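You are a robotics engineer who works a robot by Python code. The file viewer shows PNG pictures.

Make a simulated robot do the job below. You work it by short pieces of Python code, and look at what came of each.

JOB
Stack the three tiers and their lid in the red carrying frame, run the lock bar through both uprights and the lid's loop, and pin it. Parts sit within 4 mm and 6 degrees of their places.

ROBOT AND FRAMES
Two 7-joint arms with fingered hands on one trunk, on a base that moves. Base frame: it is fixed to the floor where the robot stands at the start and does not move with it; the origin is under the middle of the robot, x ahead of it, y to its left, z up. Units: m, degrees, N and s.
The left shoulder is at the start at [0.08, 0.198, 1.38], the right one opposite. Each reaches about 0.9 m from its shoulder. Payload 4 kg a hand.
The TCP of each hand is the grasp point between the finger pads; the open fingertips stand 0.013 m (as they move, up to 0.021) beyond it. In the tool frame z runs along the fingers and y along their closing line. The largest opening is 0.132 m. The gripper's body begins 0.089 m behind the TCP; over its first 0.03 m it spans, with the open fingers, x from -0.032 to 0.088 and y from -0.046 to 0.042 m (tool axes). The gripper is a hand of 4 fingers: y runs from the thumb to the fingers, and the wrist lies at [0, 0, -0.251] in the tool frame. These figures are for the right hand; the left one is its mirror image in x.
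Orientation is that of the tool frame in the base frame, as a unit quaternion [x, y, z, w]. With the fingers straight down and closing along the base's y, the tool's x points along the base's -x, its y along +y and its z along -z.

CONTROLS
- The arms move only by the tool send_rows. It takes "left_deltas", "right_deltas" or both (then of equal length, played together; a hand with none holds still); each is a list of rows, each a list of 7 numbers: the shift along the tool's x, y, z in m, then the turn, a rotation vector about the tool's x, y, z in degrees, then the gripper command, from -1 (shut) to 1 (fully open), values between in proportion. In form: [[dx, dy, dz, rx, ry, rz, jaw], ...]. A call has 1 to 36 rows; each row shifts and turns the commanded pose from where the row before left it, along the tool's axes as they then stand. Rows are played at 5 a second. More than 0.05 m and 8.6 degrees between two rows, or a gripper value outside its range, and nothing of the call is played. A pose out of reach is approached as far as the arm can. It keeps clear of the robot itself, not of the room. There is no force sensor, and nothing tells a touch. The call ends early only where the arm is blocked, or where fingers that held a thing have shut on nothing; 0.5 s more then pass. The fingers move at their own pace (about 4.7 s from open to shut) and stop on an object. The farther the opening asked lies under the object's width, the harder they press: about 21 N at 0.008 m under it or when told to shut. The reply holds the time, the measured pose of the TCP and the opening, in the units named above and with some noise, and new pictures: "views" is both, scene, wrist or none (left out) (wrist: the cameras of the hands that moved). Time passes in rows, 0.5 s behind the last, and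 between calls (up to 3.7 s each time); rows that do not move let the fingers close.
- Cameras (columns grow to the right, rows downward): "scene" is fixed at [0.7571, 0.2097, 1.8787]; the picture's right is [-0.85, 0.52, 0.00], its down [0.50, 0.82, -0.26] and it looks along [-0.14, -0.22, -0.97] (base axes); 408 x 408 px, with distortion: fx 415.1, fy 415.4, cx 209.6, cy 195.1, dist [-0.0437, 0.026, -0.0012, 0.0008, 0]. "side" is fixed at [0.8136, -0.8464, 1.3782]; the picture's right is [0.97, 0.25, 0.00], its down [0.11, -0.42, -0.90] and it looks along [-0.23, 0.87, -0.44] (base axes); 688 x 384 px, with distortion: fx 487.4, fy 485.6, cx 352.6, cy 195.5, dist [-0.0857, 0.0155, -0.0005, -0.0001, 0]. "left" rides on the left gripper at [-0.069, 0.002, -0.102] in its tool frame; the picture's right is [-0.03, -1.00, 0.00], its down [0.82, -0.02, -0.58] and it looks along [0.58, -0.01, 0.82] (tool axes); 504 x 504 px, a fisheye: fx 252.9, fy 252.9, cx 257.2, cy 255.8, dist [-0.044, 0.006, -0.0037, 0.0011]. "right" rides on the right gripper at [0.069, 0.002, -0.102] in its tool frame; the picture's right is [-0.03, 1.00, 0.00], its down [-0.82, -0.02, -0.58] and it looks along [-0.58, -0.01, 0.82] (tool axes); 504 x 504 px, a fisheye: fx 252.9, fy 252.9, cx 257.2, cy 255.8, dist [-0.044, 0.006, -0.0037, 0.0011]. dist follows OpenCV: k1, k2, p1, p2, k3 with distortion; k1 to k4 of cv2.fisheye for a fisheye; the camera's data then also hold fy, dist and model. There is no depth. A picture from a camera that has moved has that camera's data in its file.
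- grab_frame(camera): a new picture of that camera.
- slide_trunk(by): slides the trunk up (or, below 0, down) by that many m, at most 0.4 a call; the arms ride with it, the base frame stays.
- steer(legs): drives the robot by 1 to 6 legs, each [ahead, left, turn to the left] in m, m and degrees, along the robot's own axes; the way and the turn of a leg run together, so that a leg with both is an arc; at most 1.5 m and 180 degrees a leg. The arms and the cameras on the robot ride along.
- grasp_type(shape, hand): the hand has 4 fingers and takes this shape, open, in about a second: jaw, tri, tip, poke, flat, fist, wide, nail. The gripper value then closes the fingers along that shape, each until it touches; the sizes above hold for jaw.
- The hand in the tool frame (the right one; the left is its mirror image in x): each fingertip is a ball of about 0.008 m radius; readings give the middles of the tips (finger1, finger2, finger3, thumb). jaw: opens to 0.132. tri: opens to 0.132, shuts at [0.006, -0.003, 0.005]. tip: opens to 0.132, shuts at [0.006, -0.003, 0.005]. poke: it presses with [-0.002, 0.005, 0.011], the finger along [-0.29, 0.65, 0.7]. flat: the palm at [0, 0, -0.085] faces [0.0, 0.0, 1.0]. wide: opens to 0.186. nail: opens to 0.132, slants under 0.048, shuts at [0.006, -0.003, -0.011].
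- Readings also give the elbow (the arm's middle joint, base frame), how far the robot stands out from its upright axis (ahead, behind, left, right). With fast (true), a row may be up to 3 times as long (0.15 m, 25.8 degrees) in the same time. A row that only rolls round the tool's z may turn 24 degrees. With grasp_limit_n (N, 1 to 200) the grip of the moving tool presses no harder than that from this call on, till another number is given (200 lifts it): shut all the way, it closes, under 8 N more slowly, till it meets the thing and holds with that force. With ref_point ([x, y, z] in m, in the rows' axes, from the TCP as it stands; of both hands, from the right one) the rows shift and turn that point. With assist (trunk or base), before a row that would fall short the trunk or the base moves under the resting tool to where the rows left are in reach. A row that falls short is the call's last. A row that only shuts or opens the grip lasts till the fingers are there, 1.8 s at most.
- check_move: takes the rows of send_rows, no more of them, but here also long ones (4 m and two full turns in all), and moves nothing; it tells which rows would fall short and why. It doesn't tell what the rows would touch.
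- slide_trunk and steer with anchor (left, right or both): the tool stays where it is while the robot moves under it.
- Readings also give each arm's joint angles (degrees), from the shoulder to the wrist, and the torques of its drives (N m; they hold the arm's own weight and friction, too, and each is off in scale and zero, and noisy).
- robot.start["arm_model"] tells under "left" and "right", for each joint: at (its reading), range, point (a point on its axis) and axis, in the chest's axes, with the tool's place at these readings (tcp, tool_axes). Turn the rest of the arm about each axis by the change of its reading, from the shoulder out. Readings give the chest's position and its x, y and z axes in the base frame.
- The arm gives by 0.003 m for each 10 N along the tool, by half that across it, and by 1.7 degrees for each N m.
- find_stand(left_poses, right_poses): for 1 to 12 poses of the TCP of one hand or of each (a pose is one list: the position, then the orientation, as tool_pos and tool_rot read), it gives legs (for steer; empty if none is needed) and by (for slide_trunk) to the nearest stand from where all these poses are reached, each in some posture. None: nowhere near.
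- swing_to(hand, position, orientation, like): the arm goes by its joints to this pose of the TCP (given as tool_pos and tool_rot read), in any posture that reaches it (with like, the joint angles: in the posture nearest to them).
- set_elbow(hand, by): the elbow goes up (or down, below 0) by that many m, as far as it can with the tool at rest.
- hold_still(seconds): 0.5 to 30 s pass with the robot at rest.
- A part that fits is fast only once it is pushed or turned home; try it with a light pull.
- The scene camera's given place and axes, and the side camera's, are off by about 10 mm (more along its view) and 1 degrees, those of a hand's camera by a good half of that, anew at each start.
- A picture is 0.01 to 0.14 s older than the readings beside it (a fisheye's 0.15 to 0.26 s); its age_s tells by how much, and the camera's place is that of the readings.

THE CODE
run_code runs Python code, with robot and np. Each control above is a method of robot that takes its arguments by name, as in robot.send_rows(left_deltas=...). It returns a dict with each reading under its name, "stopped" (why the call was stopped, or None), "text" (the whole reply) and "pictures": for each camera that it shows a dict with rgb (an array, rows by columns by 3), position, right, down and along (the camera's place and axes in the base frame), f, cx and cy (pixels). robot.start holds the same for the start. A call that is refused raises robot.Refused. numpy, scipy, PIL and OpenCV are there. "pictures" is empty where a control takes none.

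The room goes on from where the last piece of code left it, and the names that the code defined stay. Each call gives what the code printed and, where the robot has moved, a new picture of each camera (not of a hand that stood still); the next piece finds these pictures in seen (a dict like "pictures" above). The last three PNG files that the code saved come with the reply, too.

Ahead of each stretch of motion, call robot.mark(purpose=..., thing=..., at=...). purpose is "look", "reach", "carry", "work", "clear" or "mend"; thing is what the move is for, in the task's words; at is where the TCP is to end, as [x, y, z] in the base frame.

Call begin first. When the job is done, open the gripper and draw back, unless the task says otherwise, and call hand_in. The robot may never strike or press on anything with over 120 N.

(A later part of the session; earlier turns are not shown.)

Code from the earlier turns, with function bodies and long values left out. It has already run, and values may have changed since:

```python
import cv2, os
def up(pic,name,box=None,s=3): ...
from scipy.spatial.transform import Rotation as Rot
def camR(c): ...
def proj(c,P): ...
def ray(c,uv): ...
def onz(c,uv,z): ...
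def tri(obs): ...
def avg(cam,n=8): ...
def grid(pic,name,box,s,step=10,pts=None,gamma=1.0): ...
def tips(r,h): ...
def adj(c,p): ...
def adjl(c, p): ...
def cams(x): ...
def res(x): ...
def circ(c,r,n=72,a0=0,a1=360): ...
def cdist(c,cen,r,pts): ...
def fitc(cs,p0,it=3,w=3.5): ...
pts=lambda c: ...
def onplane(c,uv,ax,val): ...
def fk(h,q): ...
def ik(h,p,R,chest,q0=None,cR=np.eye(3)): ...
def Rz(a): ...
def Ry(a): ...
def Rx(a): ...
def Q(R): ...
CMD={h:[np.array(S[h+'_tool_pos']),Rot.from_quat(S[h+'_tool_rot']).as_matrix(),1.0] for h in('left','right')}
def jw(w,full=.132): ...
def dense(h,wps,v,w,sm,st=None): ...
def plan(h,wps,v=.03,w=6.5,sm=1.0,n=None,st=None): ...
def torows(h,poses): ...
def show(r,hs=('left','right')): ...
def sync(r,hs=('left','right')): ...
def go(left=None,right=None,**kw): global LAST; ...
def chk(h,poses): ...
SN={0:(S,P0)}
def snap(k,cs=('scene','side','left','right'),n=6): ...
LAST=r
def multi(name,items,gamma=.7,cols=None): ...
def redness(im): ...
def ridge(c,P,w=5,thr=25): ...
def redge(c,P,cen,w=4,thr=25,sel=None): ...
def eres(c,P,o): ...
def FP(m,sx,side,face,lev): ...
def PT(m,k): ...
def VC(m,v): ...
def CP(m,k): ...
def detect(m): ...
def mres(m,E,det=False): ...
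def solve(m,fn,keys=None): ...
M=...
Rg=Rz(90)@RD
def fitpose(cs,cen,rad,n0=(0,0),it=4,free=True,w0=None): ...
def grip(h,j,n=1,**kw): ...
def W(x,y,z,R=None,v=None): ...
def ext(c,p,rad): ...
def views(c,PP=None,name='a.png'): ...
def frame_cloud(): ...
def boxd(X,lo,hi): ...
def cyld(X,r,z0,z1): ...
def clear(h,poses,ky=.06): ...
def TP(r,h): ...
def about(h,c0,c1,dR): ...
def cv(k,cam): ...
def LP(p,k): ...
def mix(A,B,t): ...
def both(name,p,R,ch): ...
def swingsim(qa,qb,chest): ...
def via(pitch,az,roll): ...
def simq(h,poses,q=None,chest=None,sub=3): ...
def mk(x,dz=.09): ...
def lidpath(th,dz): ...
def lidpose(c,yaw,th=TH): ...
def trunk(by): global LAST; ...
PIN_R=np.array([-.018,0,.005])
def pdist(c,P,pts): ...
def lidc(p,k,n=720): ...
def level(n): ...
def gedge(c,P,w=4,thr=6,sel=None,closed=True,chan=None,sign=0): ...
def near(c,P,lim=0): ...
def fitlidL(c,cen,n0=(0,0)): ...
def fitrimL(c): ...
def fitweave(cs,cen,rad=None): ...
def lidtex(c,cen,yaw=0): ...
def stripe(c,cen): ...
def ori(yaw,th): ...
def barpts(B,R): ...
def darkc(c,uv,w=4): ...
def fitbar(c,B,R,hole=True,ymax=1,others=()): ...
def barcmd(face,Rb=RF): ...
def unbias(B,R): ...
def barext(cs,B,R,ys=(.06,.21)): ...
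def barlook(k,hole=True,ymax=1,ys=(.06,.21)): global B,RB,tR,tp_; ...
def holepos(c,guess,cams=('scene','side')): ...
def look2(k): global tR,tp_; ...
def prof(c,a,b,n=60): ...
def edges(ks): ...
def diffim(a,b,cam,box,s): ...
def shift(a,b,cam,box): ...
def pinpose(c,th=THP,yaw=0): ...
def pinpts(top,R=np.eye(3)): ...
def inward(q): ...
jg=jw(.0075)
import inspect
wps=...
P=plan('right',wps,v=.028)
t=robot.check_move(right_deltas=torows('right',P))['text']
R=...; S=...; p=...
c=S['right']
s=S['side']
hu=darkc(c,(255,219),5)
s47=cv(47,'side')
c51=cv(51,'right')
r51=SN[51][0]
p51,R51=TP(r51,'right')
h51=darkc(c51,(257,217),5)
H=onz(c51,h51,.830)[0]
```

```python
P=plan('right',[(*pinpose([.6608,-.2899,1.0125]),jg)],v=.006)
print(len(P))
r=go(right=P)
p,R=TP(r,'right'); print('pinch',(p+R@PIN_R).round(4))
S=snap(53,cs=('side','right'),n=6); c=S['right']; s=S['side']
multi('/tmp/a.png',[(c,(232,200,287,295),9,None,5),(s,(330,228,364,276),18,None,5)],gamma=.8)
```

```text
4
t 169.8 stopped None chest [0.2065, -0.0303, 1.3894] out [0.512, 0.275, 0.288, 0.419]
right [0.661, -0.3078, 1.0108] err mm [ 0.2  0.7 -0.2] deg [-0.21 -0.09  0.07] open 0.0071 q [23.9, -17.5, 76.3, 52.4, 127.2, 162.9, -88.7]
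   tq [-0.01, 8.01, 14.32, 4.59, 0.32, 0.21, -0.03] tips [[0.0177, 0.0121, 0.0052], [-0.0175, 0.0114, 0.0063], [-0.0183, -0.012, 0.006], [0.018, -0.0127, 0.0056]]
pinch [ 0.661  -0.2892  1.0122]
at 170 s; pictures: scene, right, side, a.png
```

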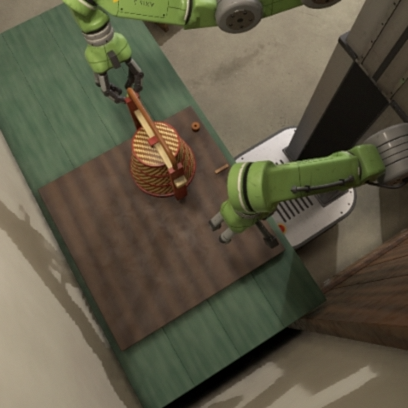

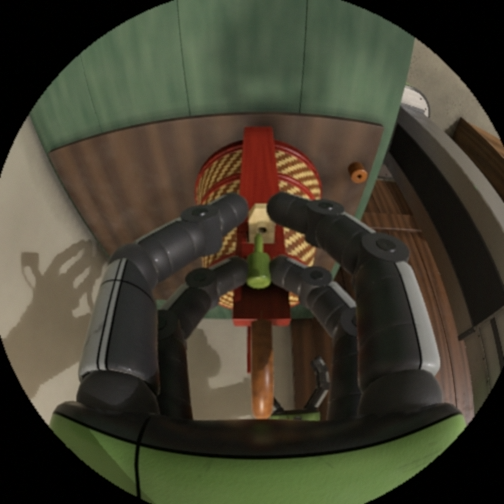

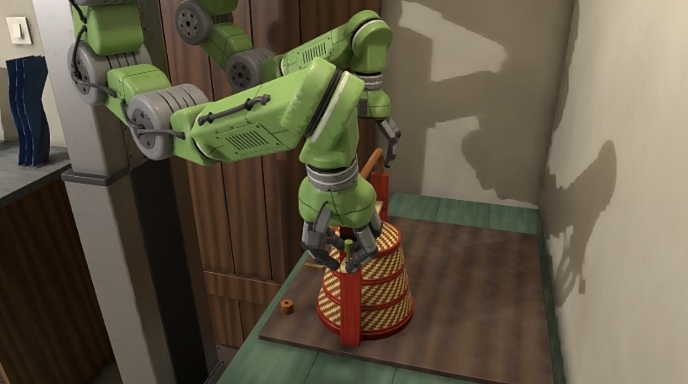

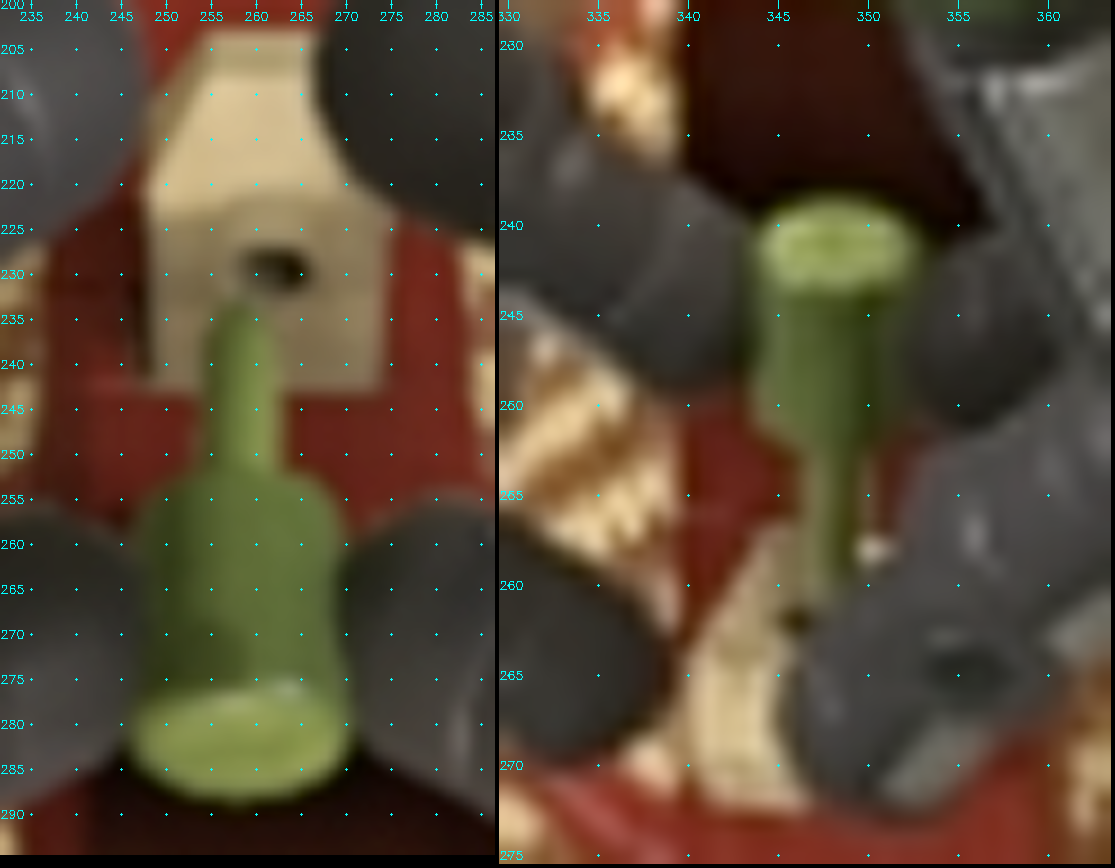

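```python
hu=darkc(c,(262,229),5); print('hole px',hu,'->',onz(c,hu,.9845).round(4))
print('hole tri',tri([(c,hu),(s47,(347.0,262.3))]))
T=tri([(c,(258.3,282.0)),(s,(348.2,241.0))]); print('head top',T)
print('tip on plane',onplane(c,(258.8,233.0),1,T[0][1]).round(4))
print('tip tri',tri([(c,(258.8,233.0)),(s,(347.9,261.5))]))
print('bar/upright junction',onz(c,(261,243.2),.9845).round(4))
for z in (.984,.985,.986,.987): print(z,onz(c,(258.8,233.0),z).round(4))
```

```text
hole px [262.9045 229.4958] -> [[ 0.6563 -0.2924  0.9845]]
hole tri (array([ 0.657 , -0.2857,  0.9807]), [array([-1.2,  2.3]), array([-0.7,  0.9])])
head top (array([ 0.6594, -0.2835,  1.0168]), [array([0.5, 1.8]), array([0.1, 0.7])])
tip on plane [[ 0.6589 -0.2835  0.9797]]
tip tri (array([ 0.6592, -0.2873,  0.9841]), [array([-0.6,  1.5]), array([-0.4,  0.6])])
bar/upright junction [[ 0.6576 -0.2789  0.9845]]
0.984 [[ 0.6588 -0.2886  0.984 ]]
0.985 [[ 0.6588 -0.2898  0.985 ]]
0.986 [[ 0.6588 -0.2909  0.986 ]]
0.987 [[ 0.6588 -0.2921  0.987 ]]
at 170 s; pictures: none, as the robot has not moved
```

```python
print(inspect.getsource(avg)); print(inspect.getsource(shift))
S=snap(54,cs=('scene','side','right'),n=8); c=S['right']; s=S['side']
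for k in (52,53,54):
    cc=cv(k,'right'); print(k,cc['position'].round(4),np.array(cc['along']).round(4),np.array(cc['right']).round(4))
hu=darkc(c,(262,229),5); print('hole px',hu,'->',onz(c,hu,.9845).round(4))
print('scene hand',shift(52,54,'scene',(92,52,142,96)))
print('side fingers',shift(52,54,'side',(302,215,335,255)))
print('right bar',shift(52,54,'right',(248,212,266,226)))
multi('/tmp/a.png',[(c,(237,215,282,255),16,None,5),(s,(336,248,360,272),24,None,5)],gamma=.8)
multi('/tmp/b.png',[(S['scene'],(90,60,160,130),10,np.array([[.6588,-.2894,.9845],[.6588,-.2894,1.02]]),10)],gamma=.7)
```

```text
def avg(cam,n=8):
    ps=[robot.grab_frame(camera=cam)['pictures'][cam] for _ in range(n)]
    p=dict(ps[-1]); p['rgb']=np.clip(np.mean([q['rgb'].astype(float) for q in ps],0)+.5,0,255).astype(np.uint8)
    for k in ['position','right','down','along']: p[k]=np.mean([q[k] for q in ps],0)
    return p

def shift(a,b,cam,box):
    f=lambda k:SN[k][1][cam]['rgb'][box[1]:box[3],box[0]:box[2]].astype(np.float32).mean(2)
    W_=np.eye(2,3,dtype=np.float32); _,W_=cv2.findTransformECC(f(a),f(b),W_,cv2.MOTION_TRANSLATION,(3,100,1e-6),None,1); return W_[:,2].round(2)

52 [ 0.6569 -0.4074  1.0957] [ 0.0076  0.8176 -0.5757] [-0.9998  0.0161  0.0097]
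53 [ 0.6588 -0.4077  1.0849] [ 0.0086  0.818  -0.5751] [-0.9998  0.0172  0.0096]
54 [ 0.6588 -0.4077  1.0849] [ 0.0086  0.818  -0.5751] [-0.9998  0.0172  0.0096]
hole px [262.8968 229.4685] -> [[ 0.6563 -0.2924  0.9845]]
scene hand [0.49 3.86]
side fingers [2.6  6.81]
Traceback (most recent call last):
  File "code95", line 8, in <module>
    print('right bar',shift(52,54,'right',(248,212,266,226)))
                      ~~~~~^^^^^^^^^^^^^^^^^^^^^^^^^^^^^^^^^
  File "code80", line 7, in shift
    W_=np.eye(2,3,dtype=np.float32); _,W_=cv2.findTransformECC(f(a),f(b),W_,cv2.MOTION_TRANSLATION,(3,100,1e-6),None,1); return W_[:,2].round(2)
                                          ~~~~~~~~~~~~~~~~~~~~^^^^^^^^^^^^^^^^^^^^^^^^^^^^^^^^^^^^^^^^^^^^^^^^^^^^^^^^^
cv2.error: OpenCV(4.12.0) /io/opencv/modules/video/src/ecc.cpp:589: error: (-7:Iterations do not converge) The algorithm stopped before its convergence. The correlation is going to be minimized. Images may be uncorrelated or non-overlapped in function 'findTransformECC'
at 170 s; pictures: none, as the robot has not moved
```

```python
from scipy.optimize import least_squares
c52=cv(52,'right'); sc=S['scene']
print('side head',shift(52,54,'side',(341,231,354,252)) if False else '')
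def tm(a,b,cam,box,rad=14):
    f=lambda k:cv2.resize(SN[k][1][cam]['rgb'],None,fx=6,fy=6,interpolation=cv2.INTER_CUBIC).astype(np.float32)
    A=f(a)[box[1]*6:box[3]*6,box[0]*6:box[2]*6]; B=f(b)[(box[1]-rad)*6:(box[3]+rad)*6,(box[0]-rad)*6:(box[2]+rad)*6]
    m=cv2.matchTemplate(B,A,cv2.TM_CCOEFF_NORMED); i=np.unravel_index(m.argmax(),m.shape); return np.array([i[1],i[0]])/6-rad, round(float(m.max()),3)
print(tm(52,54,'side',(341,233,351,245)), tm(52,54,'scene',(96,42,128,60)), tm(52,54,'scene',(96,60,108,84)), tm(52,54,'scene',(128,56,142,80)))
Hh=np.array([.6588,-.2894,.9845]); Ht=np.array([.6573,-.2902,1.0306]); Hs=np.array([.658,-.335,1.09])
ds=tm(52,54,'side',(341,233,351,245))[0]; dsc=np.array([.49,3.86])
def res(d):
    return np.r_[(proj(c52,Hh-d)-proj(c52,Hh))[0]-[6.5,9.85],(proj(s,Ht+d)-proj(s,Ht))[0]-ds,(proj(sc,Hs+d)-proj(sc,Hs))[0]-dsc]
o=least_squares(res,np.zeros(3),x_scale=1e-3); print((o.x*1000).round(1),o.fun.round(2))
multi('/tmp/a.png',[(c,(237,215,282,255),16,None,5),(s,(336,248,360,272),24,None,5)],gamma=.8)
multi('/tmp/b.png',[(cv(52,'scene'),(85,35,160,120),8,None,10),(sc,(85,35,160,120),8,None,10)],gamma=.7)
```

```text
side head 
(array([2.5   , 6.1667]), 0.985) (array([0.5, 4.5]), 0.995) (array([0.6667, 4.    ]), 0.992) (array([0.1667, 4.1667]), 0.993)
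[  3.7   1.9 -10.3] [-0.33  0.14  0.42 -0.3  -0.57  0.28]
at 170 s; pictures: a.png, b.png
```

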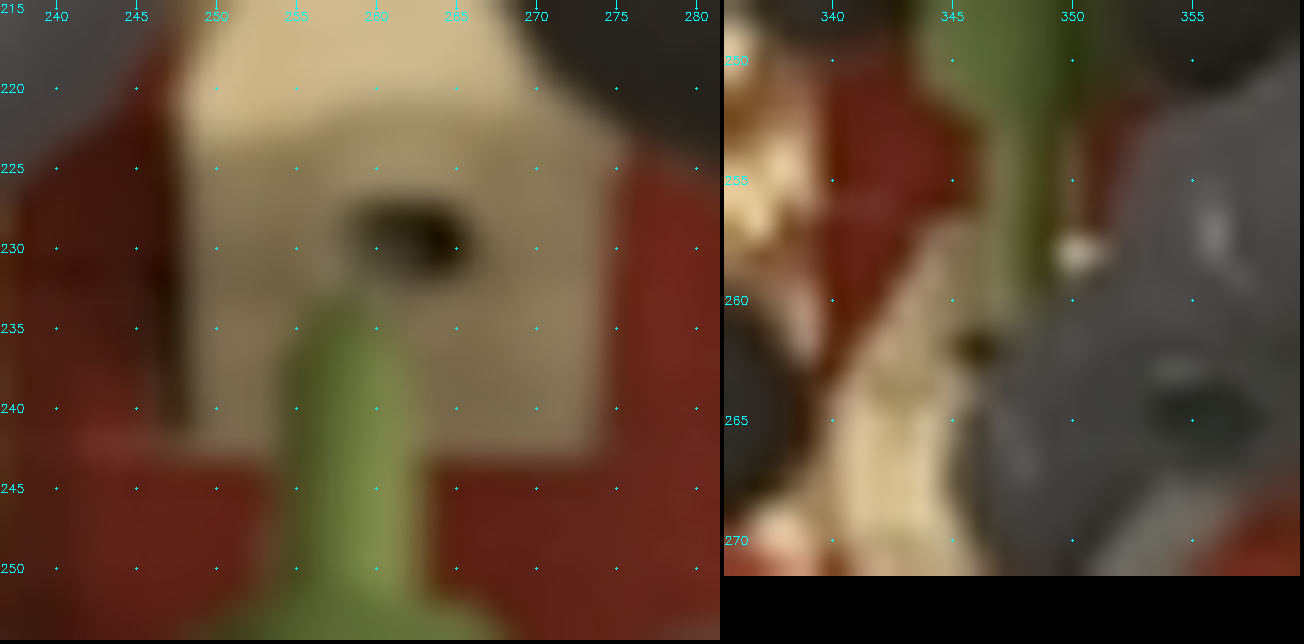

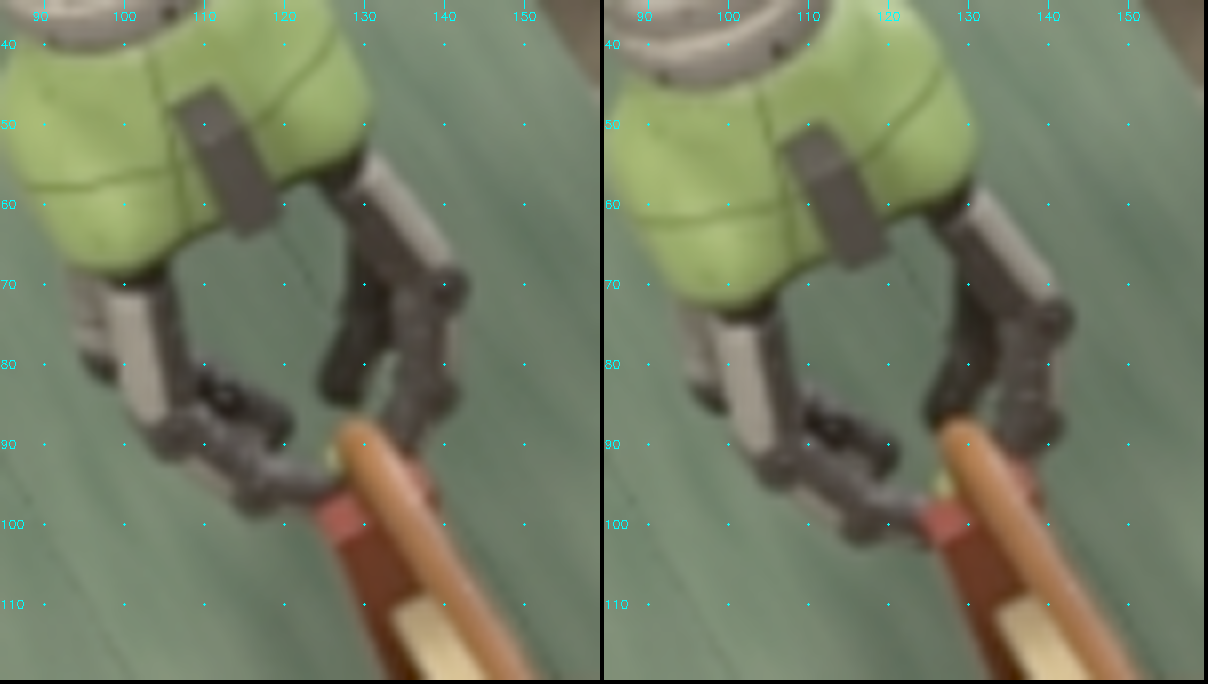

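```python
r=go(right=[(*pinpose([.6596,-.2902,1.0123]),jg),(*pinpose([.6590,-.2904,1.0113]),jg)])
p,R=TP(r,'right'); print('pinch',(p+R@PIN_R).round(4))
S=snap(55,cs=('scene','side','right'),n=6); c=S['right']; s=S['side']
print(tm(54,55,'side',(343,238,353,250),5), tm(54,55,'scene',(96,46,128,64),5))
multi('/tmp/a.png',[(c,(232,200,287,295),9,None,5),(s,(330,228,364,276),18,None,5)],gamma=.8)
```

```text
t 170.7 stopped None chest [0.2069, -0.0307, 1.3911] out [0.51, 0.275, 0.288, 0.421]
right [0.6602, -0.3108, 1.0101] err mm [ 1.2 -1.8  0.3] deg [-0.29 -0.04  0.24] open 0.008 q [24.2, -18.0, 76.7, 51.9, 129.3, 160.5, -87.0]
   tq [-0.08, 7.38, 14.54, 4.59, 0.17, 0.36, -0.13] tips [[0.0177, 0.0121, 0.0052], [-0.0186, 0.0125, 0.0047], [-0.0178, -0.0117, 0.0047], [0.018, -0.0127, 0.0056]]
pinch [ 0.6601 -0.2922  1.0115]
(array([-1.1667,  1.1667]), 0.977) (array([ 0.3333, -0.3333]), 0.997)
at 171 s; pictures: scene, side, a.png
```

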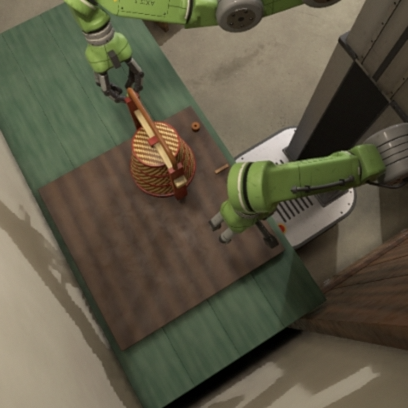

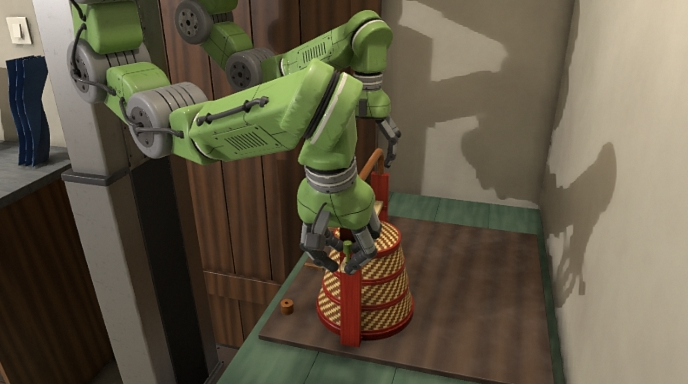

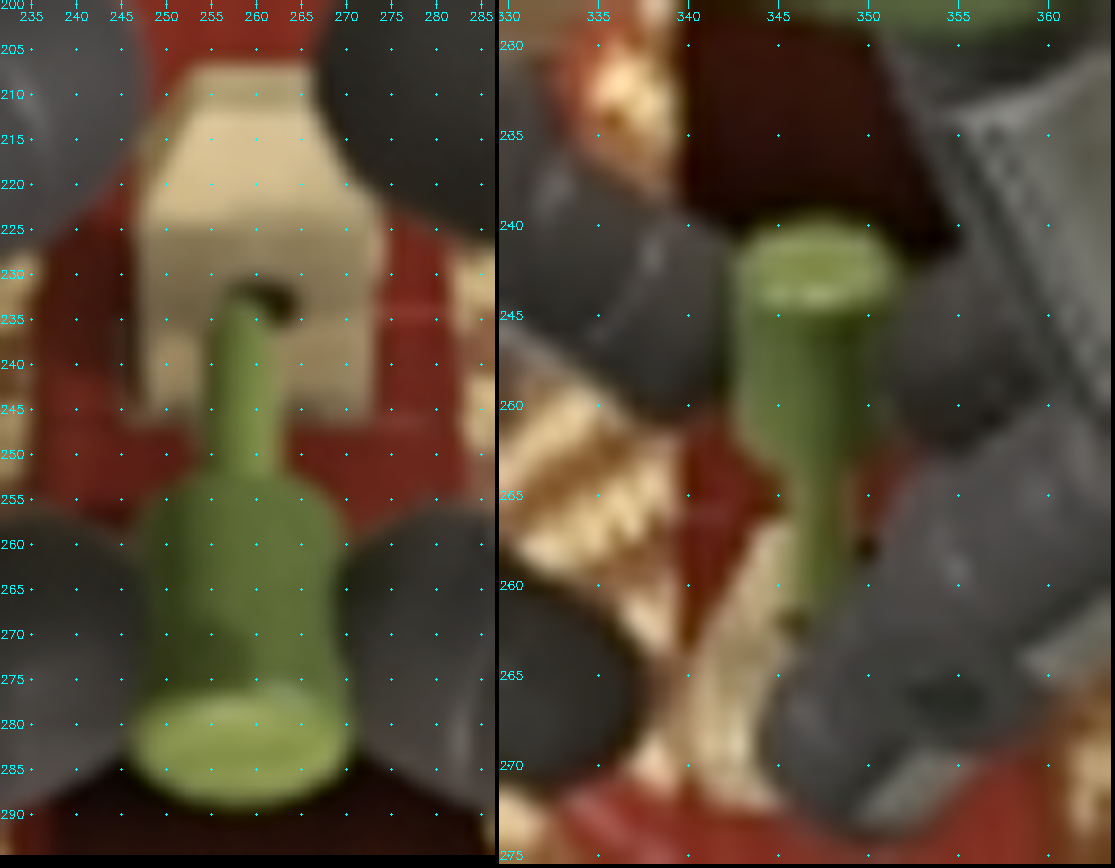

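```python
robot.mark(purpose='work',thing='pin',at=pinpose([.6584,-.290,.994])[0].tolist())
r=go(right=[(*pinpose(q),jg) for q in ([.6585,-.2902,1.0100],[.6583,-.2900,1.0080],[.6583,-.2899,1.0060],[.6583,-.2899,1.0042])])
p,R=TP(r,'right'); print('pinch',(p+R@PIN_R).round(4))
S=snap(56,cs=('scene','side','right'),n=6); c=S['right']; s=S['side']
print(tm(55,56,'side',(342,239,352,251),8), tm(55,56,'scene',(96,46,128,64),6))
multi('/tmp/a.png',[(c,(232,200,287,295),9,None,5),(s,(330,228,364,276),18,None,5)],gamma=.8)
```

```text
t 171.7 stopped None chest [0.2064, -0.0302, 1.3911] out [0.509, 0.275, 0.288, 0.421]
right [0.6588, -0.3093, 1.0043] err mm [ 0.5 -0.8  1.6] deg [-0.13 -0.17  0.05] open 0.0079 q [24.3, -17.9, 74.9, 53.1, 130.2, 159.6, -86.3]
   tq [-0.03, 6.79, 12.53, 3.51, -0.2, -0.09, -0.11] tips [[0.0177, 0.0121, 0.0052], [-0.0186, 0.0125, 0.0047], [-0.0178, -0.0117, 0.0047], [0.018, -0.0127, 0.0056]]
pinch [ 0.6588 -0.2907  1.0057]
(array([-0.8333,  2.    ]), 0.976) (array([1.3333, 1.5   ]), 0.996)
at 172 s; pictures: scene, right, side, a.png
```

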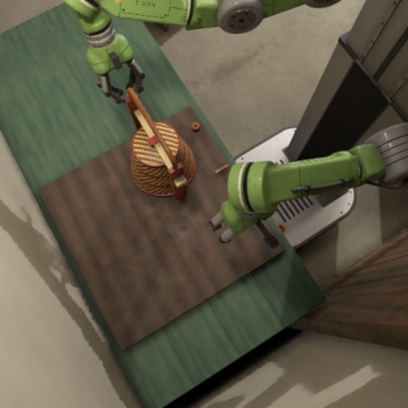

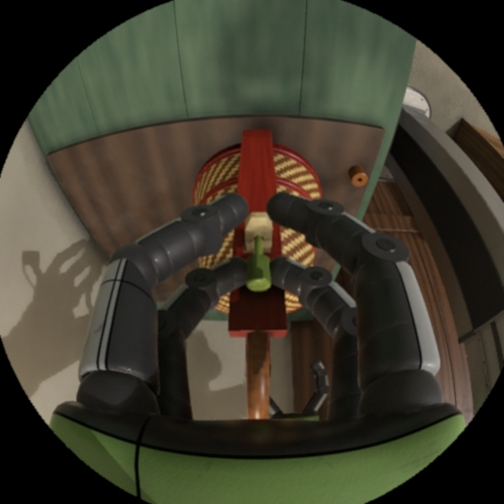

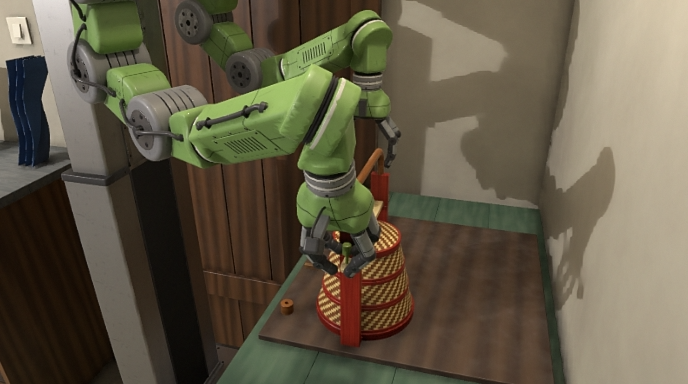

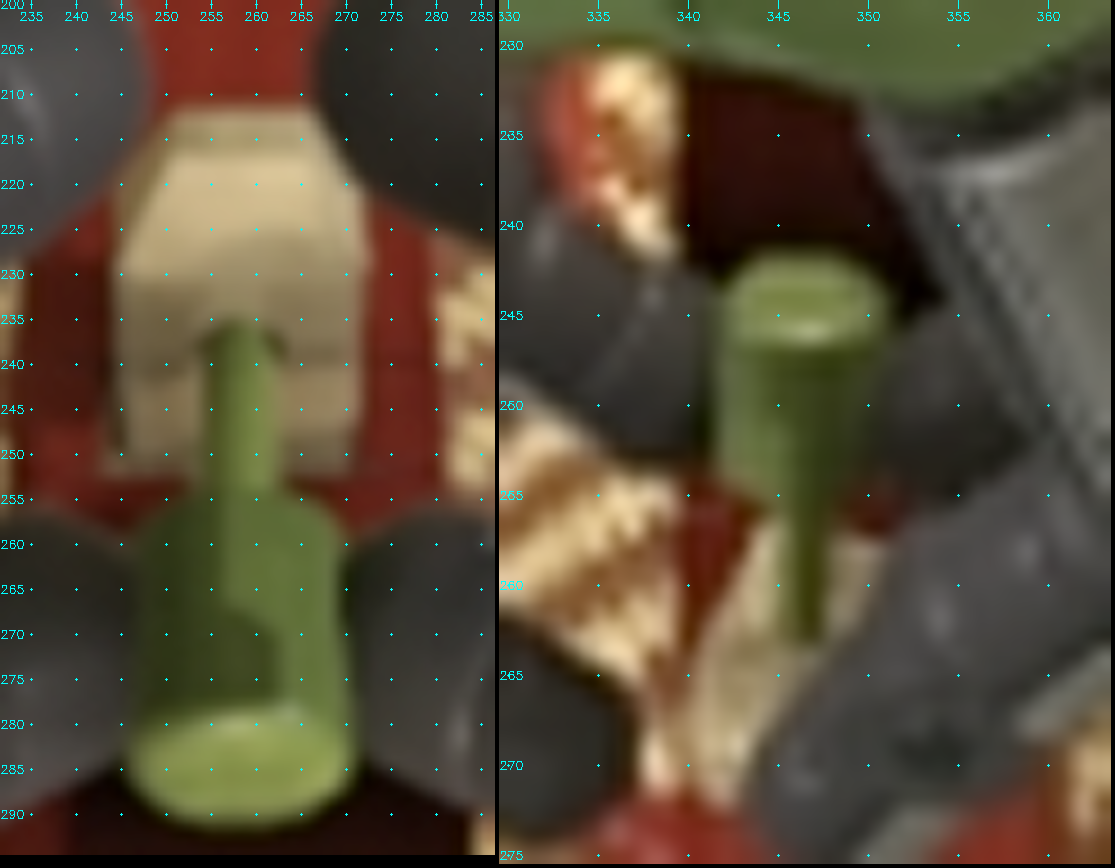

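```python
print([k for k in LAST.keys()])
tk=[k for k in LAST.keys() if 'torque' in k and 'right' in k][0]
def force(r1,r0s):
    q=np.array(r1['right_joint angles'],float); a,b,pt,ax=fk('right',q); a=a+b@PIN_R
    J=np.cross(ax,a-pt); dt=np.array(r1[tk])-np.mean([x[tk] for x in r0s],0)
    Fh=np.linalg.lstsq(J,dt,rcond=None)[0]; return Fh.round(1),(dt-J@Fh).round(2)
print(force(SN[56][0],[SN[k][0] for k in (53,55)]))
for k in (55,56): print(k,SN[k][0][tk])
print('L finger',tm(55,56,'right',(222,254,246,278),5),'R finger',tm(55,56,'right',(271,254,296,278),5),'head top',tm(55,56,'right',(248,274,268,292),5),'head bot',tm(55,56,'right',(249,248,268,262),5))
multi('/tmp/a.png',[(cv(55,'right'),(212,200,307,305),7,None,10),(c,(212,200,307,305),7,None,10)],gamma=.8)
```

```text
['stopped', 'text', 'time_s', 'left_tool_pos', 'left_tool_rot', 'left_opening', 'left_shape', 'left_fingertips', 'left_joint angles', 'left_joint torques', 'left_elbow', 'right_tool_pos', 'right_tool_rot', 'right_opening', 'right_shape', 'right_fingertips', 'right_joint angles', 'right_joint torques', 'right_elbow', "right joints allow a turn about the tool's z of", 'trunk travel left (down, up)', 'robot x, y, heading', 'stands out', 'chest position', 'chest axes', 'pictures']
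(array([ 3. , -0.3, -5.8]), array([ 0.1 ,  0.12, -0.11, -0.05, -0.03,  0.23, -0.08]))
55 [-0.08, 7.38, 14.54, 4.59, 0.17, 0.36, -0.13]
56 [-0.03, 6.79, 12.53, 3.51, -0.2, -0.09, -0.11]
L finger (array([0.    , 0.3333]), 0.911) R finger (array([1.3333, 1.1667]), 0.958) head top (array([0.    , 2.1667]), 0.987) head bot (array([0.3333, 3.3333]), 0.88)
at 172 s; pictures: a.png
```

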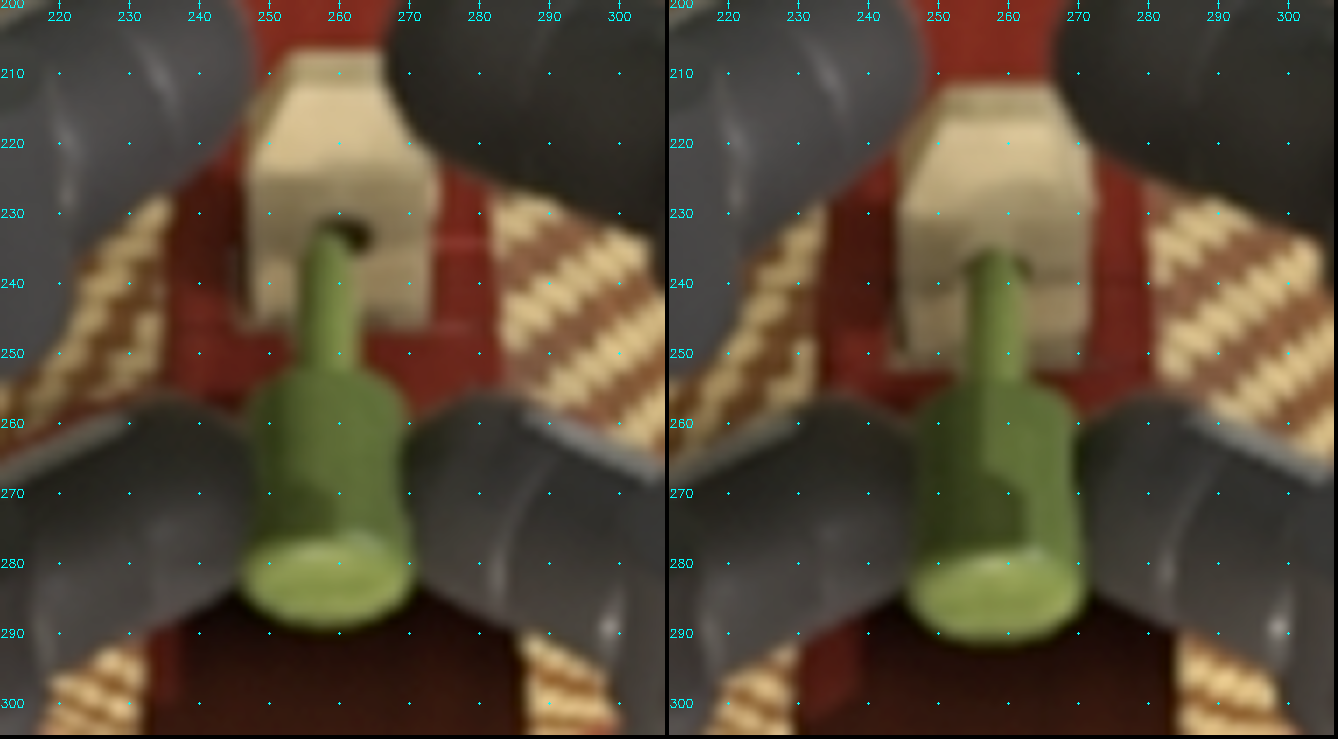

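```python
jg2=jw(.0035)
r=go(right=[(*pinpose(q),jg2) for q in ([.6580,-.2898,1.0044],[.6578,-.2897,1.0044],[.6578,-.2897,1.0036],[.6578,-.2897,1.0024],[.6578,-.2897,1.0012],[.6578,-.2897,1.0002])],grasp_limit_n=20)
p,R=TP(r,'right'); print('pinch',(p+R@PIN_R).round(4)); print(force(r,[SN[k][0] for k in (53,55)]))
S=snap(57,cs=('scene','side','right'),n=6); c=S['right']; s=S['side']
print(tm(56,57,'side',(341,241,352,252),8), tm(56,57,'scene',(96,46,128,64),6))
multi('/tmp/a.png',[(c,(227,200,292,300),9,None,5),(s,(330,228,364,276),18,None,5)],gamma=.8)
```

```text
t 174.1 stopped None chest [0.2071, -0.0313, 1.3931] out [0.507, 0.275, 0.288, 0.421]
right [0.6577, -0.3103, 1.0007] err mm [-0.1 -2.   2. ] deg [-0.21 -0.09  0.07] open 0.0049 q [24.2, -18.4, 74.5, 53.1, 132.5, 156.7, -84.1]
   tq [-0.02, 7.58, 14.25, 4.39, 0.25, 0.27, -0.06] tips [[0.0182, 0.006, 0.0032], [-0.0176, 0.0075, 0.0043], [-0.0179, -0.0072, 0.0034], [0.0179, -0.0084, 0.0038]]
pinch [ 0.6577 -0.2917  1.0021]
(array([ 0.1,  0. , -0.5]), array([ 0.04,  0.03,  0.01, -0.09,  0.04,  0.03,  0.02]))
(array([-5. ,  4.5]), 0.49) (array([0.8333, 1.6667]), 0.996)
at 175 s; pictures: scene, right, side, a.png
```

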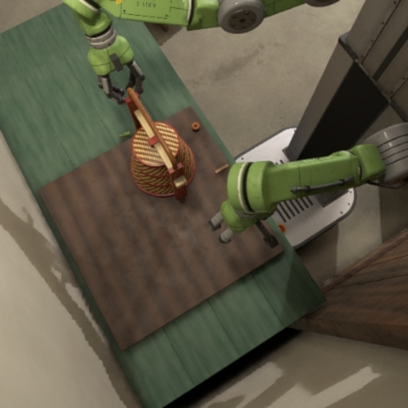

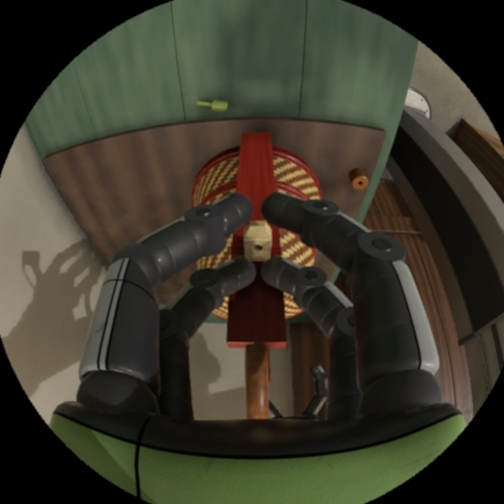

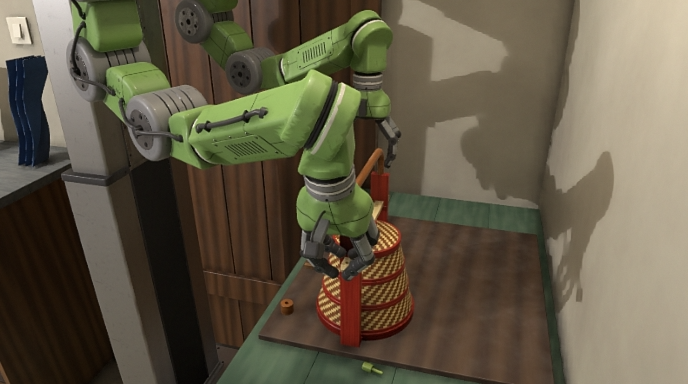

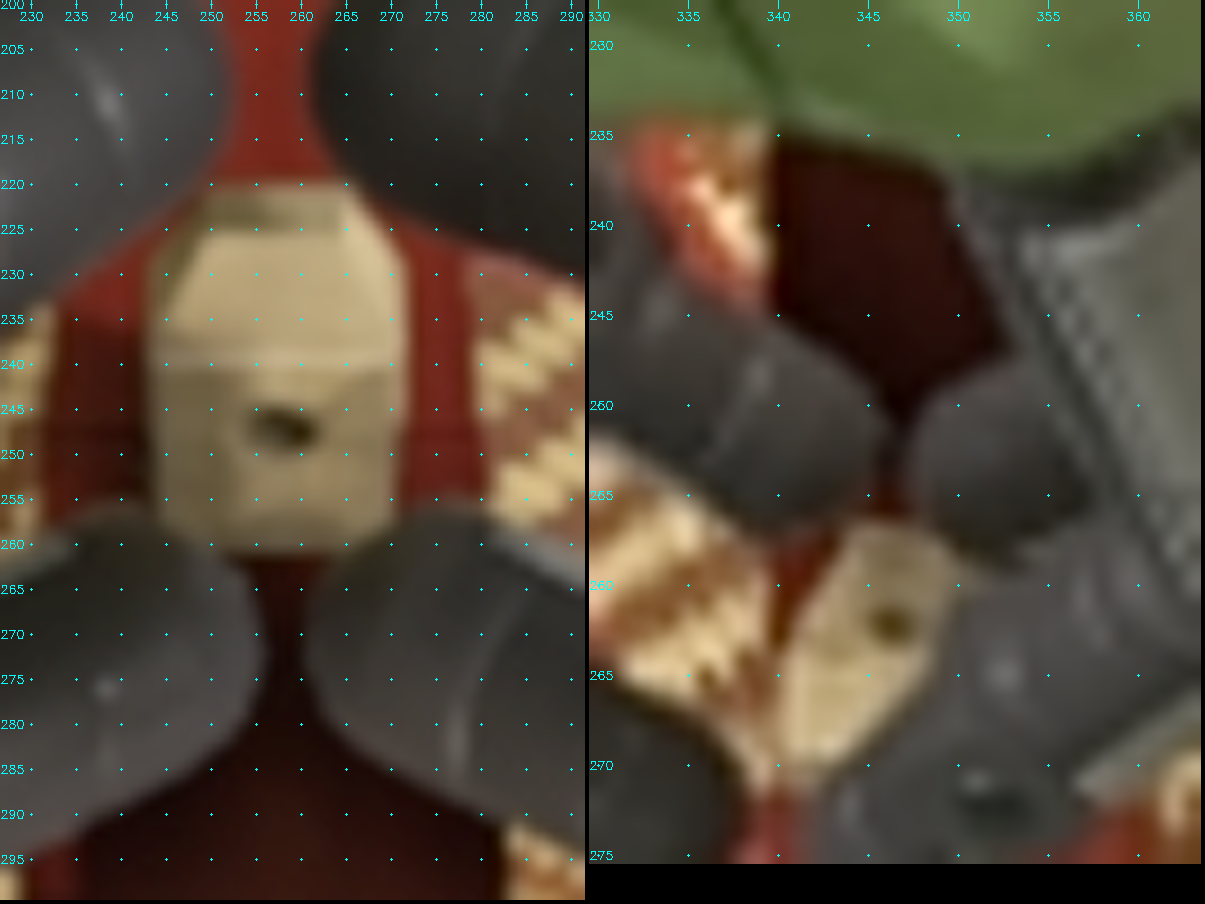

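```python
S=snap(58,n=8); c=S['right']; s=S['side']; sc=S['scene']
print({k:(v if np.size(v)<10 else '...') for k,v in M.items()})
print(LAST['text'])
multi('/tmp/a.png',[(c,(188,90,236,126),12,None,5),(s,(354,352,392,384),14,None,5),(sc,(110,122,140,150),16,None,5)],gamma=.8)
```

```text
{'zb': array([0.8119]), 'fr': array([ 0.6607, -0.1739, -0.0132]), 'fd': array([0.1028, 0.0099, 0.0157, 1.0367, 0.981 , 0.009 , 0.0048]), 'tr': array([0.827 , 0.0881]), 'pin': array([ 0.5276, -0.222 ,  0.8471]), 'hole': array([ 0.5311, -0.1156,  0.8305]), 'bNR': array([ 0.5013, -0.2899]), 'bNL': array([0.5085, 0.1867]), 'bFL': array([0.9859, 0.1809]), 'bFR': array([ 0.9802, -0.2969]), 'loop': array([ 0.7499, -0.0094,  0.8466]), 'head': array([0.5343, 0.1112, 0.8335]), 'big': array([0.8866, 0.0831, 0.8606, 0.0734]), 'mid': array([ 0.889 , -0.1119,  0.8607,  0.0633]), 'small': array([0.6414, 0.1012, 0.8613, 0.0533]), 'lid': array([ 0.7503, -0.0105,  0.823 ,  0.0559]), 'c_scene': array([-0.0028,  0.0003,  0.0029, -0.0074, -0.0097, -0.0101]), 'c_side': array([-0.003 ,  0.0012, -0.0162,  0.0043, -0.0034,  0.0017]), 'c_right': array([ 0.0005,  0.0025, -0.0003, -0.0026, -0.0037,  0.0013]), 'c_left': array([ 0.0034, -0.0029,  0.0064, -0.0008, -0.0044, -0.0105]), 'n_0right': array([-0.0002,  0.0001, -0.0003,  0.0005, -0.0003,  0.0004]), 'n_1right': array([-0.0001, -0.0001,  0.0001, -0.0014,  0.    , -0.0001]), 'n_2right': array([ 0.0003,  0.    ,  0.0002,  0.0006,  0.0001, -0.0003]), 'n_1left': array([ 0.0005, -0.0001,  0.0001, -0.0009, -0.0008, -0.0002]), 'n_2left': array([-0.0005,  0.0001, -0.0001,  0.0008,  0.0006, -0.0001])}
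time_s: 174.1
left_tool_pos: [0.5999, 0.0892, 1.0006]
left_tool_rot: [0.709, -0.706, 0.003, 0.0]
left_opening: 0.0788
left_shape: jaw
left_fingertips: [[-0.0182, 0.047, 0.0068], [0.0179, 0.0468, 0.0044], [0.018, -0.0481, 0.0048], [-0.02, -0.0481, 0.005]]
left_joint angles: [-14.0, -38.8, 78.3, 75.6, 116.1, 152.6, -49.8]
left_joint torques: [-0.23, 4.32, 14.68, 8.86, 0.0, 0.0, 0.05]
left_elbow: [0.3146, 0.1605, 1.156]
right_tool_pos: [0.6577, -0.3103, 1.0007]
right_tool_rot: [0.697, -0.696, -0.121, -0.122]
right_opening: 0.0049
right_shape: jaw
right_fingertips: [[0.0182, 0.006, 0.0032], [-0.0176, 0.0075, 0.0043], [-0.0179, -0.0072, 0.0034], [0.0179, -0.0084, 0.0038]]
right_joint angles: [24.2, -18.4, 74.5, 53.1, 132.5, 156.7, -84.1]
right_joint torques: [-0.02, 7.58, 14.25, 4.39, 0.25, 0.27, -0.06]
right_elbow: [0.3823, -0.2689, 1.1687]
right joints allow a turn about the tool's z of: [260.0, -100.0]
trunk travel left (down, up): [-0.8, 0.04]
robot x, y, heading: [0.2047, -0.0296, 0.1]
stands out: [0.507, 0.275, 0.288, 0.421]
chest position: [0.2071, -0.0313, 1.3931]
chest axes: [[1.0, 0.0012, -0.0014], [-0.0012, 1.0, 0.0004], [0.0014, -0.0004, 1.0]]
at 175 s; pictures: a.png
```

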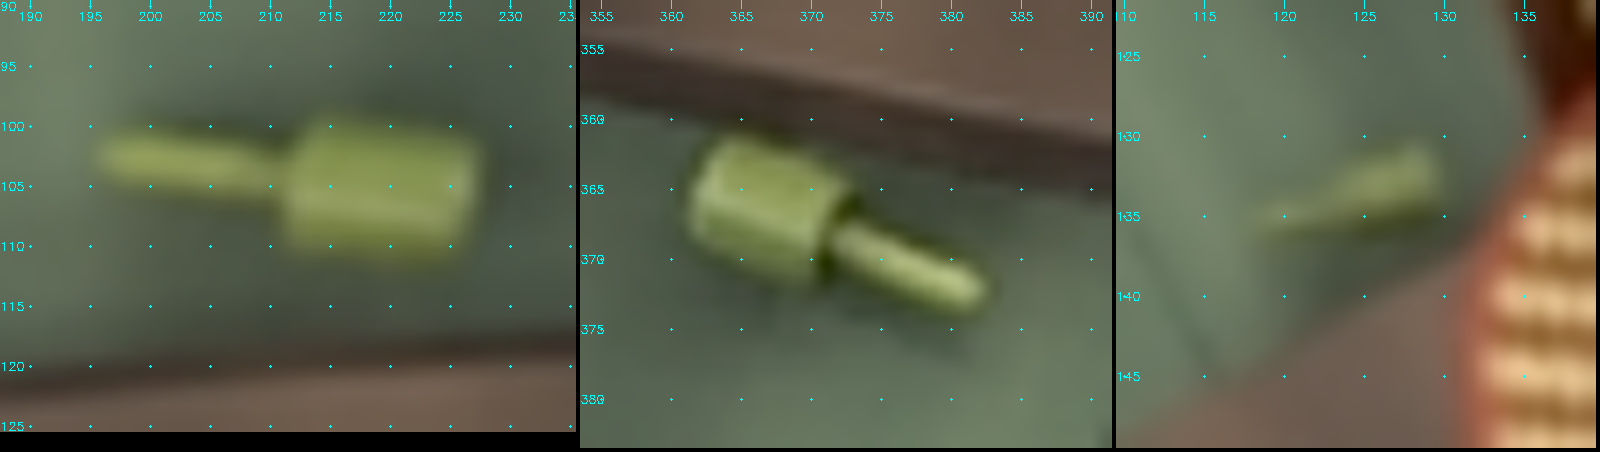

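```python
A=tri([(c,(226.6,105.9)),(s,(362.6,365.0)),(sc,(129.0,132.6))]); B=tri([(c,(211.6,104.5)),(s,(371.6,368.4)),(sc,(123.7,134.1))]); Ct=tri([(c,(195.5,102.3)),(s,(382.5,372.7)),(sc,(117.7,135.9))])
for x in (A,B,Ct): print(x)
d=Ct[0]-A[0]; print('len',np.linalg.norm(d),'yaw',np.degrees(np.arctan2(d[1],d[0])),'head',np.linalg.norm(B[0]-A[0]))
print('mat edge',onz(s,[(360,356.3),(385,361)],.812).round(4),onz(c,[(200,122.8),(230,120.3)],.812).round(4), 'foot',onz(s,[(360,359.7),(385,364.7)],.80).round(4))
multi('/tmp/a.png',[(cv(47,'scene'),(115,80,215,210),6),(sc,(115,80,215,210),6)],gamma=.8)
print(robot.start['arm_model']['right'])
```

```text
(array([ 0.6895, -0.31  ,  0.8081]), [array([-1.5, -0.1]), array([-0.1,  0. ]), array([ 0.5, -0.2])])
(array([ 0.7049, -0.3137,  0.8085]), [array([-1. , -0.3]), array([-0.1, -0.1]), array([ 0.4, -0. ])])
(array([ 0.7224, -0.3181,  0.8079]), [array([-1. ,  0.1]), array([-0.6,  0. ]), array([0.1, 0.1])])
len 0.03383577877930541 yaw -13.749550223358014 head 0.015805252493911206
mat edge [[ 0.682  -0.2964  0.812 ]
 [ 0.7228 -0.2965  0.812 ]] [[ 0.7187 -0.2928  0.812 ]
 [ 0.685  -0.2929  0.812 ]] foot [[ 0.681  -0.2919  0.8   ]
 [ 0.7225 -0.2926  0.8   ]]
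{'at': [11.2, -39.55, 73.75, 82.96, 109.02, 160.45, 7.81], 'range': [[-107.0, 107.0], [-66.0, 124.0], [-26.0, 95.0], [2.0, 147.0], [-164.0, 164.0], [-164.0, 164.0], [-172.0, 172.0]], 'point': [[0.0788, -0.1973, 0.1003], [0.0789, -0.1973, 0.0002], [-0.0259, -0.1765, -0.1293], [0.096, -0.2007, -0.2479], [0.1974, -0.2207, -0.2353], [0.3784, -0.2566, -0.1404], [0.3784, -0.2566, -0.2104]], 'axis': [[0.0008, -0.0002, -1.0], [-0.1943, -0.9809, 0.0], [-0.1943, -0.9809, 0.0], [-0.1943, -0.9809, 0.0], [0.8724, -0.1728, 0.4572], [0.8583, 0.1176, -0.4994], [0.0009, -0.0001, -1.0]], 'slides': [False, False, False, False, False, False, False], 'tcp': [0.3786, -0.2566, -0.3918], 'tool_axes': [[-1.0, 0.0001, -0.0009], [0.0001, 1.0, -0.0001], [0.0009, -0.0001, -1.0]]}
at 175 s; pictures: a.png
```

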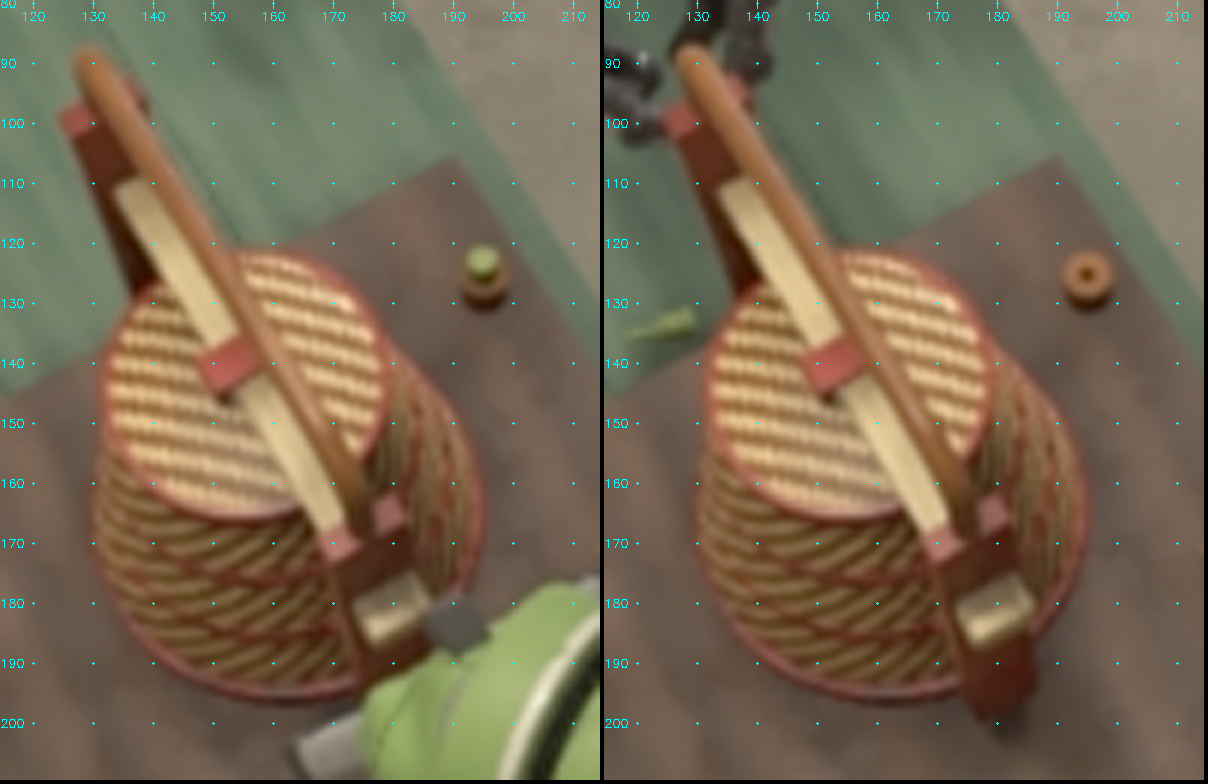

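```python
_fc=frame_cloud
def frame_cloud():
    B=[(.6588+a,y,z) for a in(-.0075,0,.0075) for y in(-.285,-.295,-.306) for z in(.977,.984)]
    return np.vstack([_fc(),B])
Rp=Rz(-12)@Rx(20)@Rg
wps=[(np.array([.662,-.352,1.003]),CMD['right'][1],jg2),(np.array([.690,-.365,.96]),Rz(-6)@Rx(20)@Rg,jg2),(np.array([.700,-.350,.885]),Rp,jg2)]
P=plan('right',wps,v=.028)
for i in range(len(P)): print(P[i][0].round(3),end=' '); clear('right',P[i:i+1],ky=.05)
clear('right',P[-1:],ky=.085)
q=simq('right',P); print(inward(q)); print(q[-1].round()); chk('right',P)
# insertion poses with a level hand, camera up
def Rins(yaw=0,tilt=90): return Rz(yaw)@Rx(tilt)@Rg@Rz(180)
print(Rins().round(2))
for yaw in(0,-10,-20):
  for tilt in (90,75):
    R_=Rins(yaw,tilt); ps=[list(np.array([.6588,-.2894,z])-R_@[.006,-.003,-.011])+list(Rot.from_matrix(R_).as_quat()) for z in(.99,1.03)]
    print(yaw,tilt,robot.find_stand(right_poses=ps)['text'][:200])
```

```text
[ 0.658 -0.314  0.999] clear mm {'fingers': (18.0, 0), 'tips': (4.0, 0), 'palm': (35.0, 0), 'box': (29.0, 0), 'cam': (67.0, 0), 'neck': (64.0, 0), 'wrist': (115.0, 0), 'arm2d': (43.0, 0)}
[ 0.66  -0.331  1.   ] clear mm {'fingers': (35.0, 0), 'tips': (11.0, 0), 'palm': (51.0, 0), 'box': (41.0, 0), 'cam': (84.0, 0), 'neck': (77.0, 0), 'wrist': (126.0, 0), 'arm2d': (55.0, 0)}
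[ 0.667 -0.349  0.994] clear mm {'fingers': (45.0, 0), 'tips': (15.0, 0), 'palm': (68.0, 0), 'box': (53.0, 0), 'cam': (102.0, 0), 'neck': (89.0, 0), 'wrist': (134.0, 0), 'arm2d': (67.0, 0)}
[ 0.678 -0.359  0.978] clear mm {'fingers': (39.0, 0), 'tips': (22.0, 0), 'palm': (76.0, 0), 'box': (59.0, 0), 'cam': (111.0, 0), 'neck': (93.0, 0), 'wrist': (129.0, 0), 'arm2d': (71.0, 0)}
[ 0.688 -0.362  0.956] clear mm {'fingers': (32.0, 0), 'tips': (29.0, 0), 'palm': (76.0, 0), 'box': (64.0, 0), 'cam': (102.0, 0), 'neck': (93.0, 0), 'wrist': (118.0, 0), 'arm2d': (70.0, 0)}
[ 0.694 -0.359  0.932] clear mm {'fingers': (31.0, 0), 'tips': (35.0, 0), 'palm': (59.0, 0), 'box': (61.0, 0), 'cam': (89.0, 0), 'neck': (91.0, 0), 'wrist': (104.0, 0), 'arm2d': (67.0, 0)}
[ 0.697 -0.355  0.908] clear mm {'fingers': (33.0, 0), 'tips': (43.0, 0), 'palm': (40.0, 0), 'box': (46.0, 0), 'cam': (77.0, 0), 'neck': (75.0, 0), 'wrist': (93.0, 0), 'arm2d': (63.0, 0)}
[ 0.699 -0.351  0.891] clear mm {'fingers': (35.0, 0), 'tips': (38.0, 0), 'palm': (32.0, 0), 'box': (38.0, 0), 'cam': (73.0, 0), 'neck': (63.0, 0), 'wrist': (88.0, 0), 'arm2d': (61.0, 0)}
[ 0.7   -0.35   0.885] clear mm {'fingers': (35.0, 0), 'tips': (37.0, 0), 'palm': (31.0, 0), 'box': (37.0, 0), 'cam': (72.0, 0), 'neck': (60.0, 0), 'wrist': (87.0, 0), 'arm2d': (60.0, 0)}
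clear mm {'fingers': (34.0, 0), 'tips': (37.0, 0), 'palm': (31.0, 0), 'box': (37.0, 0), 'cam': (72.0, 0), 'neck': (60.0, 0), 'wrist': (87.0, 0), 'arm2d': (60.0, 0)}
[ 0.021  0.02   0.016  0.01   0.005  0.002  0.001 -0.    -0.001]
[ 27.   1.  40.  56. 155. 127. -57.]
9 rows: every row is in reach
right fingertips at the last pose, as now bent (base frame): [[0.688, -0.364, 0.875], [0.696, -0.331, 0.887], [0.714, -0.335, 0.888], [0.707, -0.368, 0.875]]
[[ 0.  1.  0.]
 [ 0. -0.  1.]
 [ 1. -0. -0.]]
0 90 legs: [[0.0, -0.075, 0.0]]
by: -0.2
0 75 legs: [[0.0, -0.075, 0.0]]
by: -0.1
-10 90 legs: [[0.0, -0.075, 0.0]]
by: -0.1
-10 75 legs: [[0.0, -0.075, 0.0]]
by: -0.1
-20 90 legs: []
by: -0.1
-20 75 legs: []
by: -0.1
at 175 s; pictures: scene, side
```

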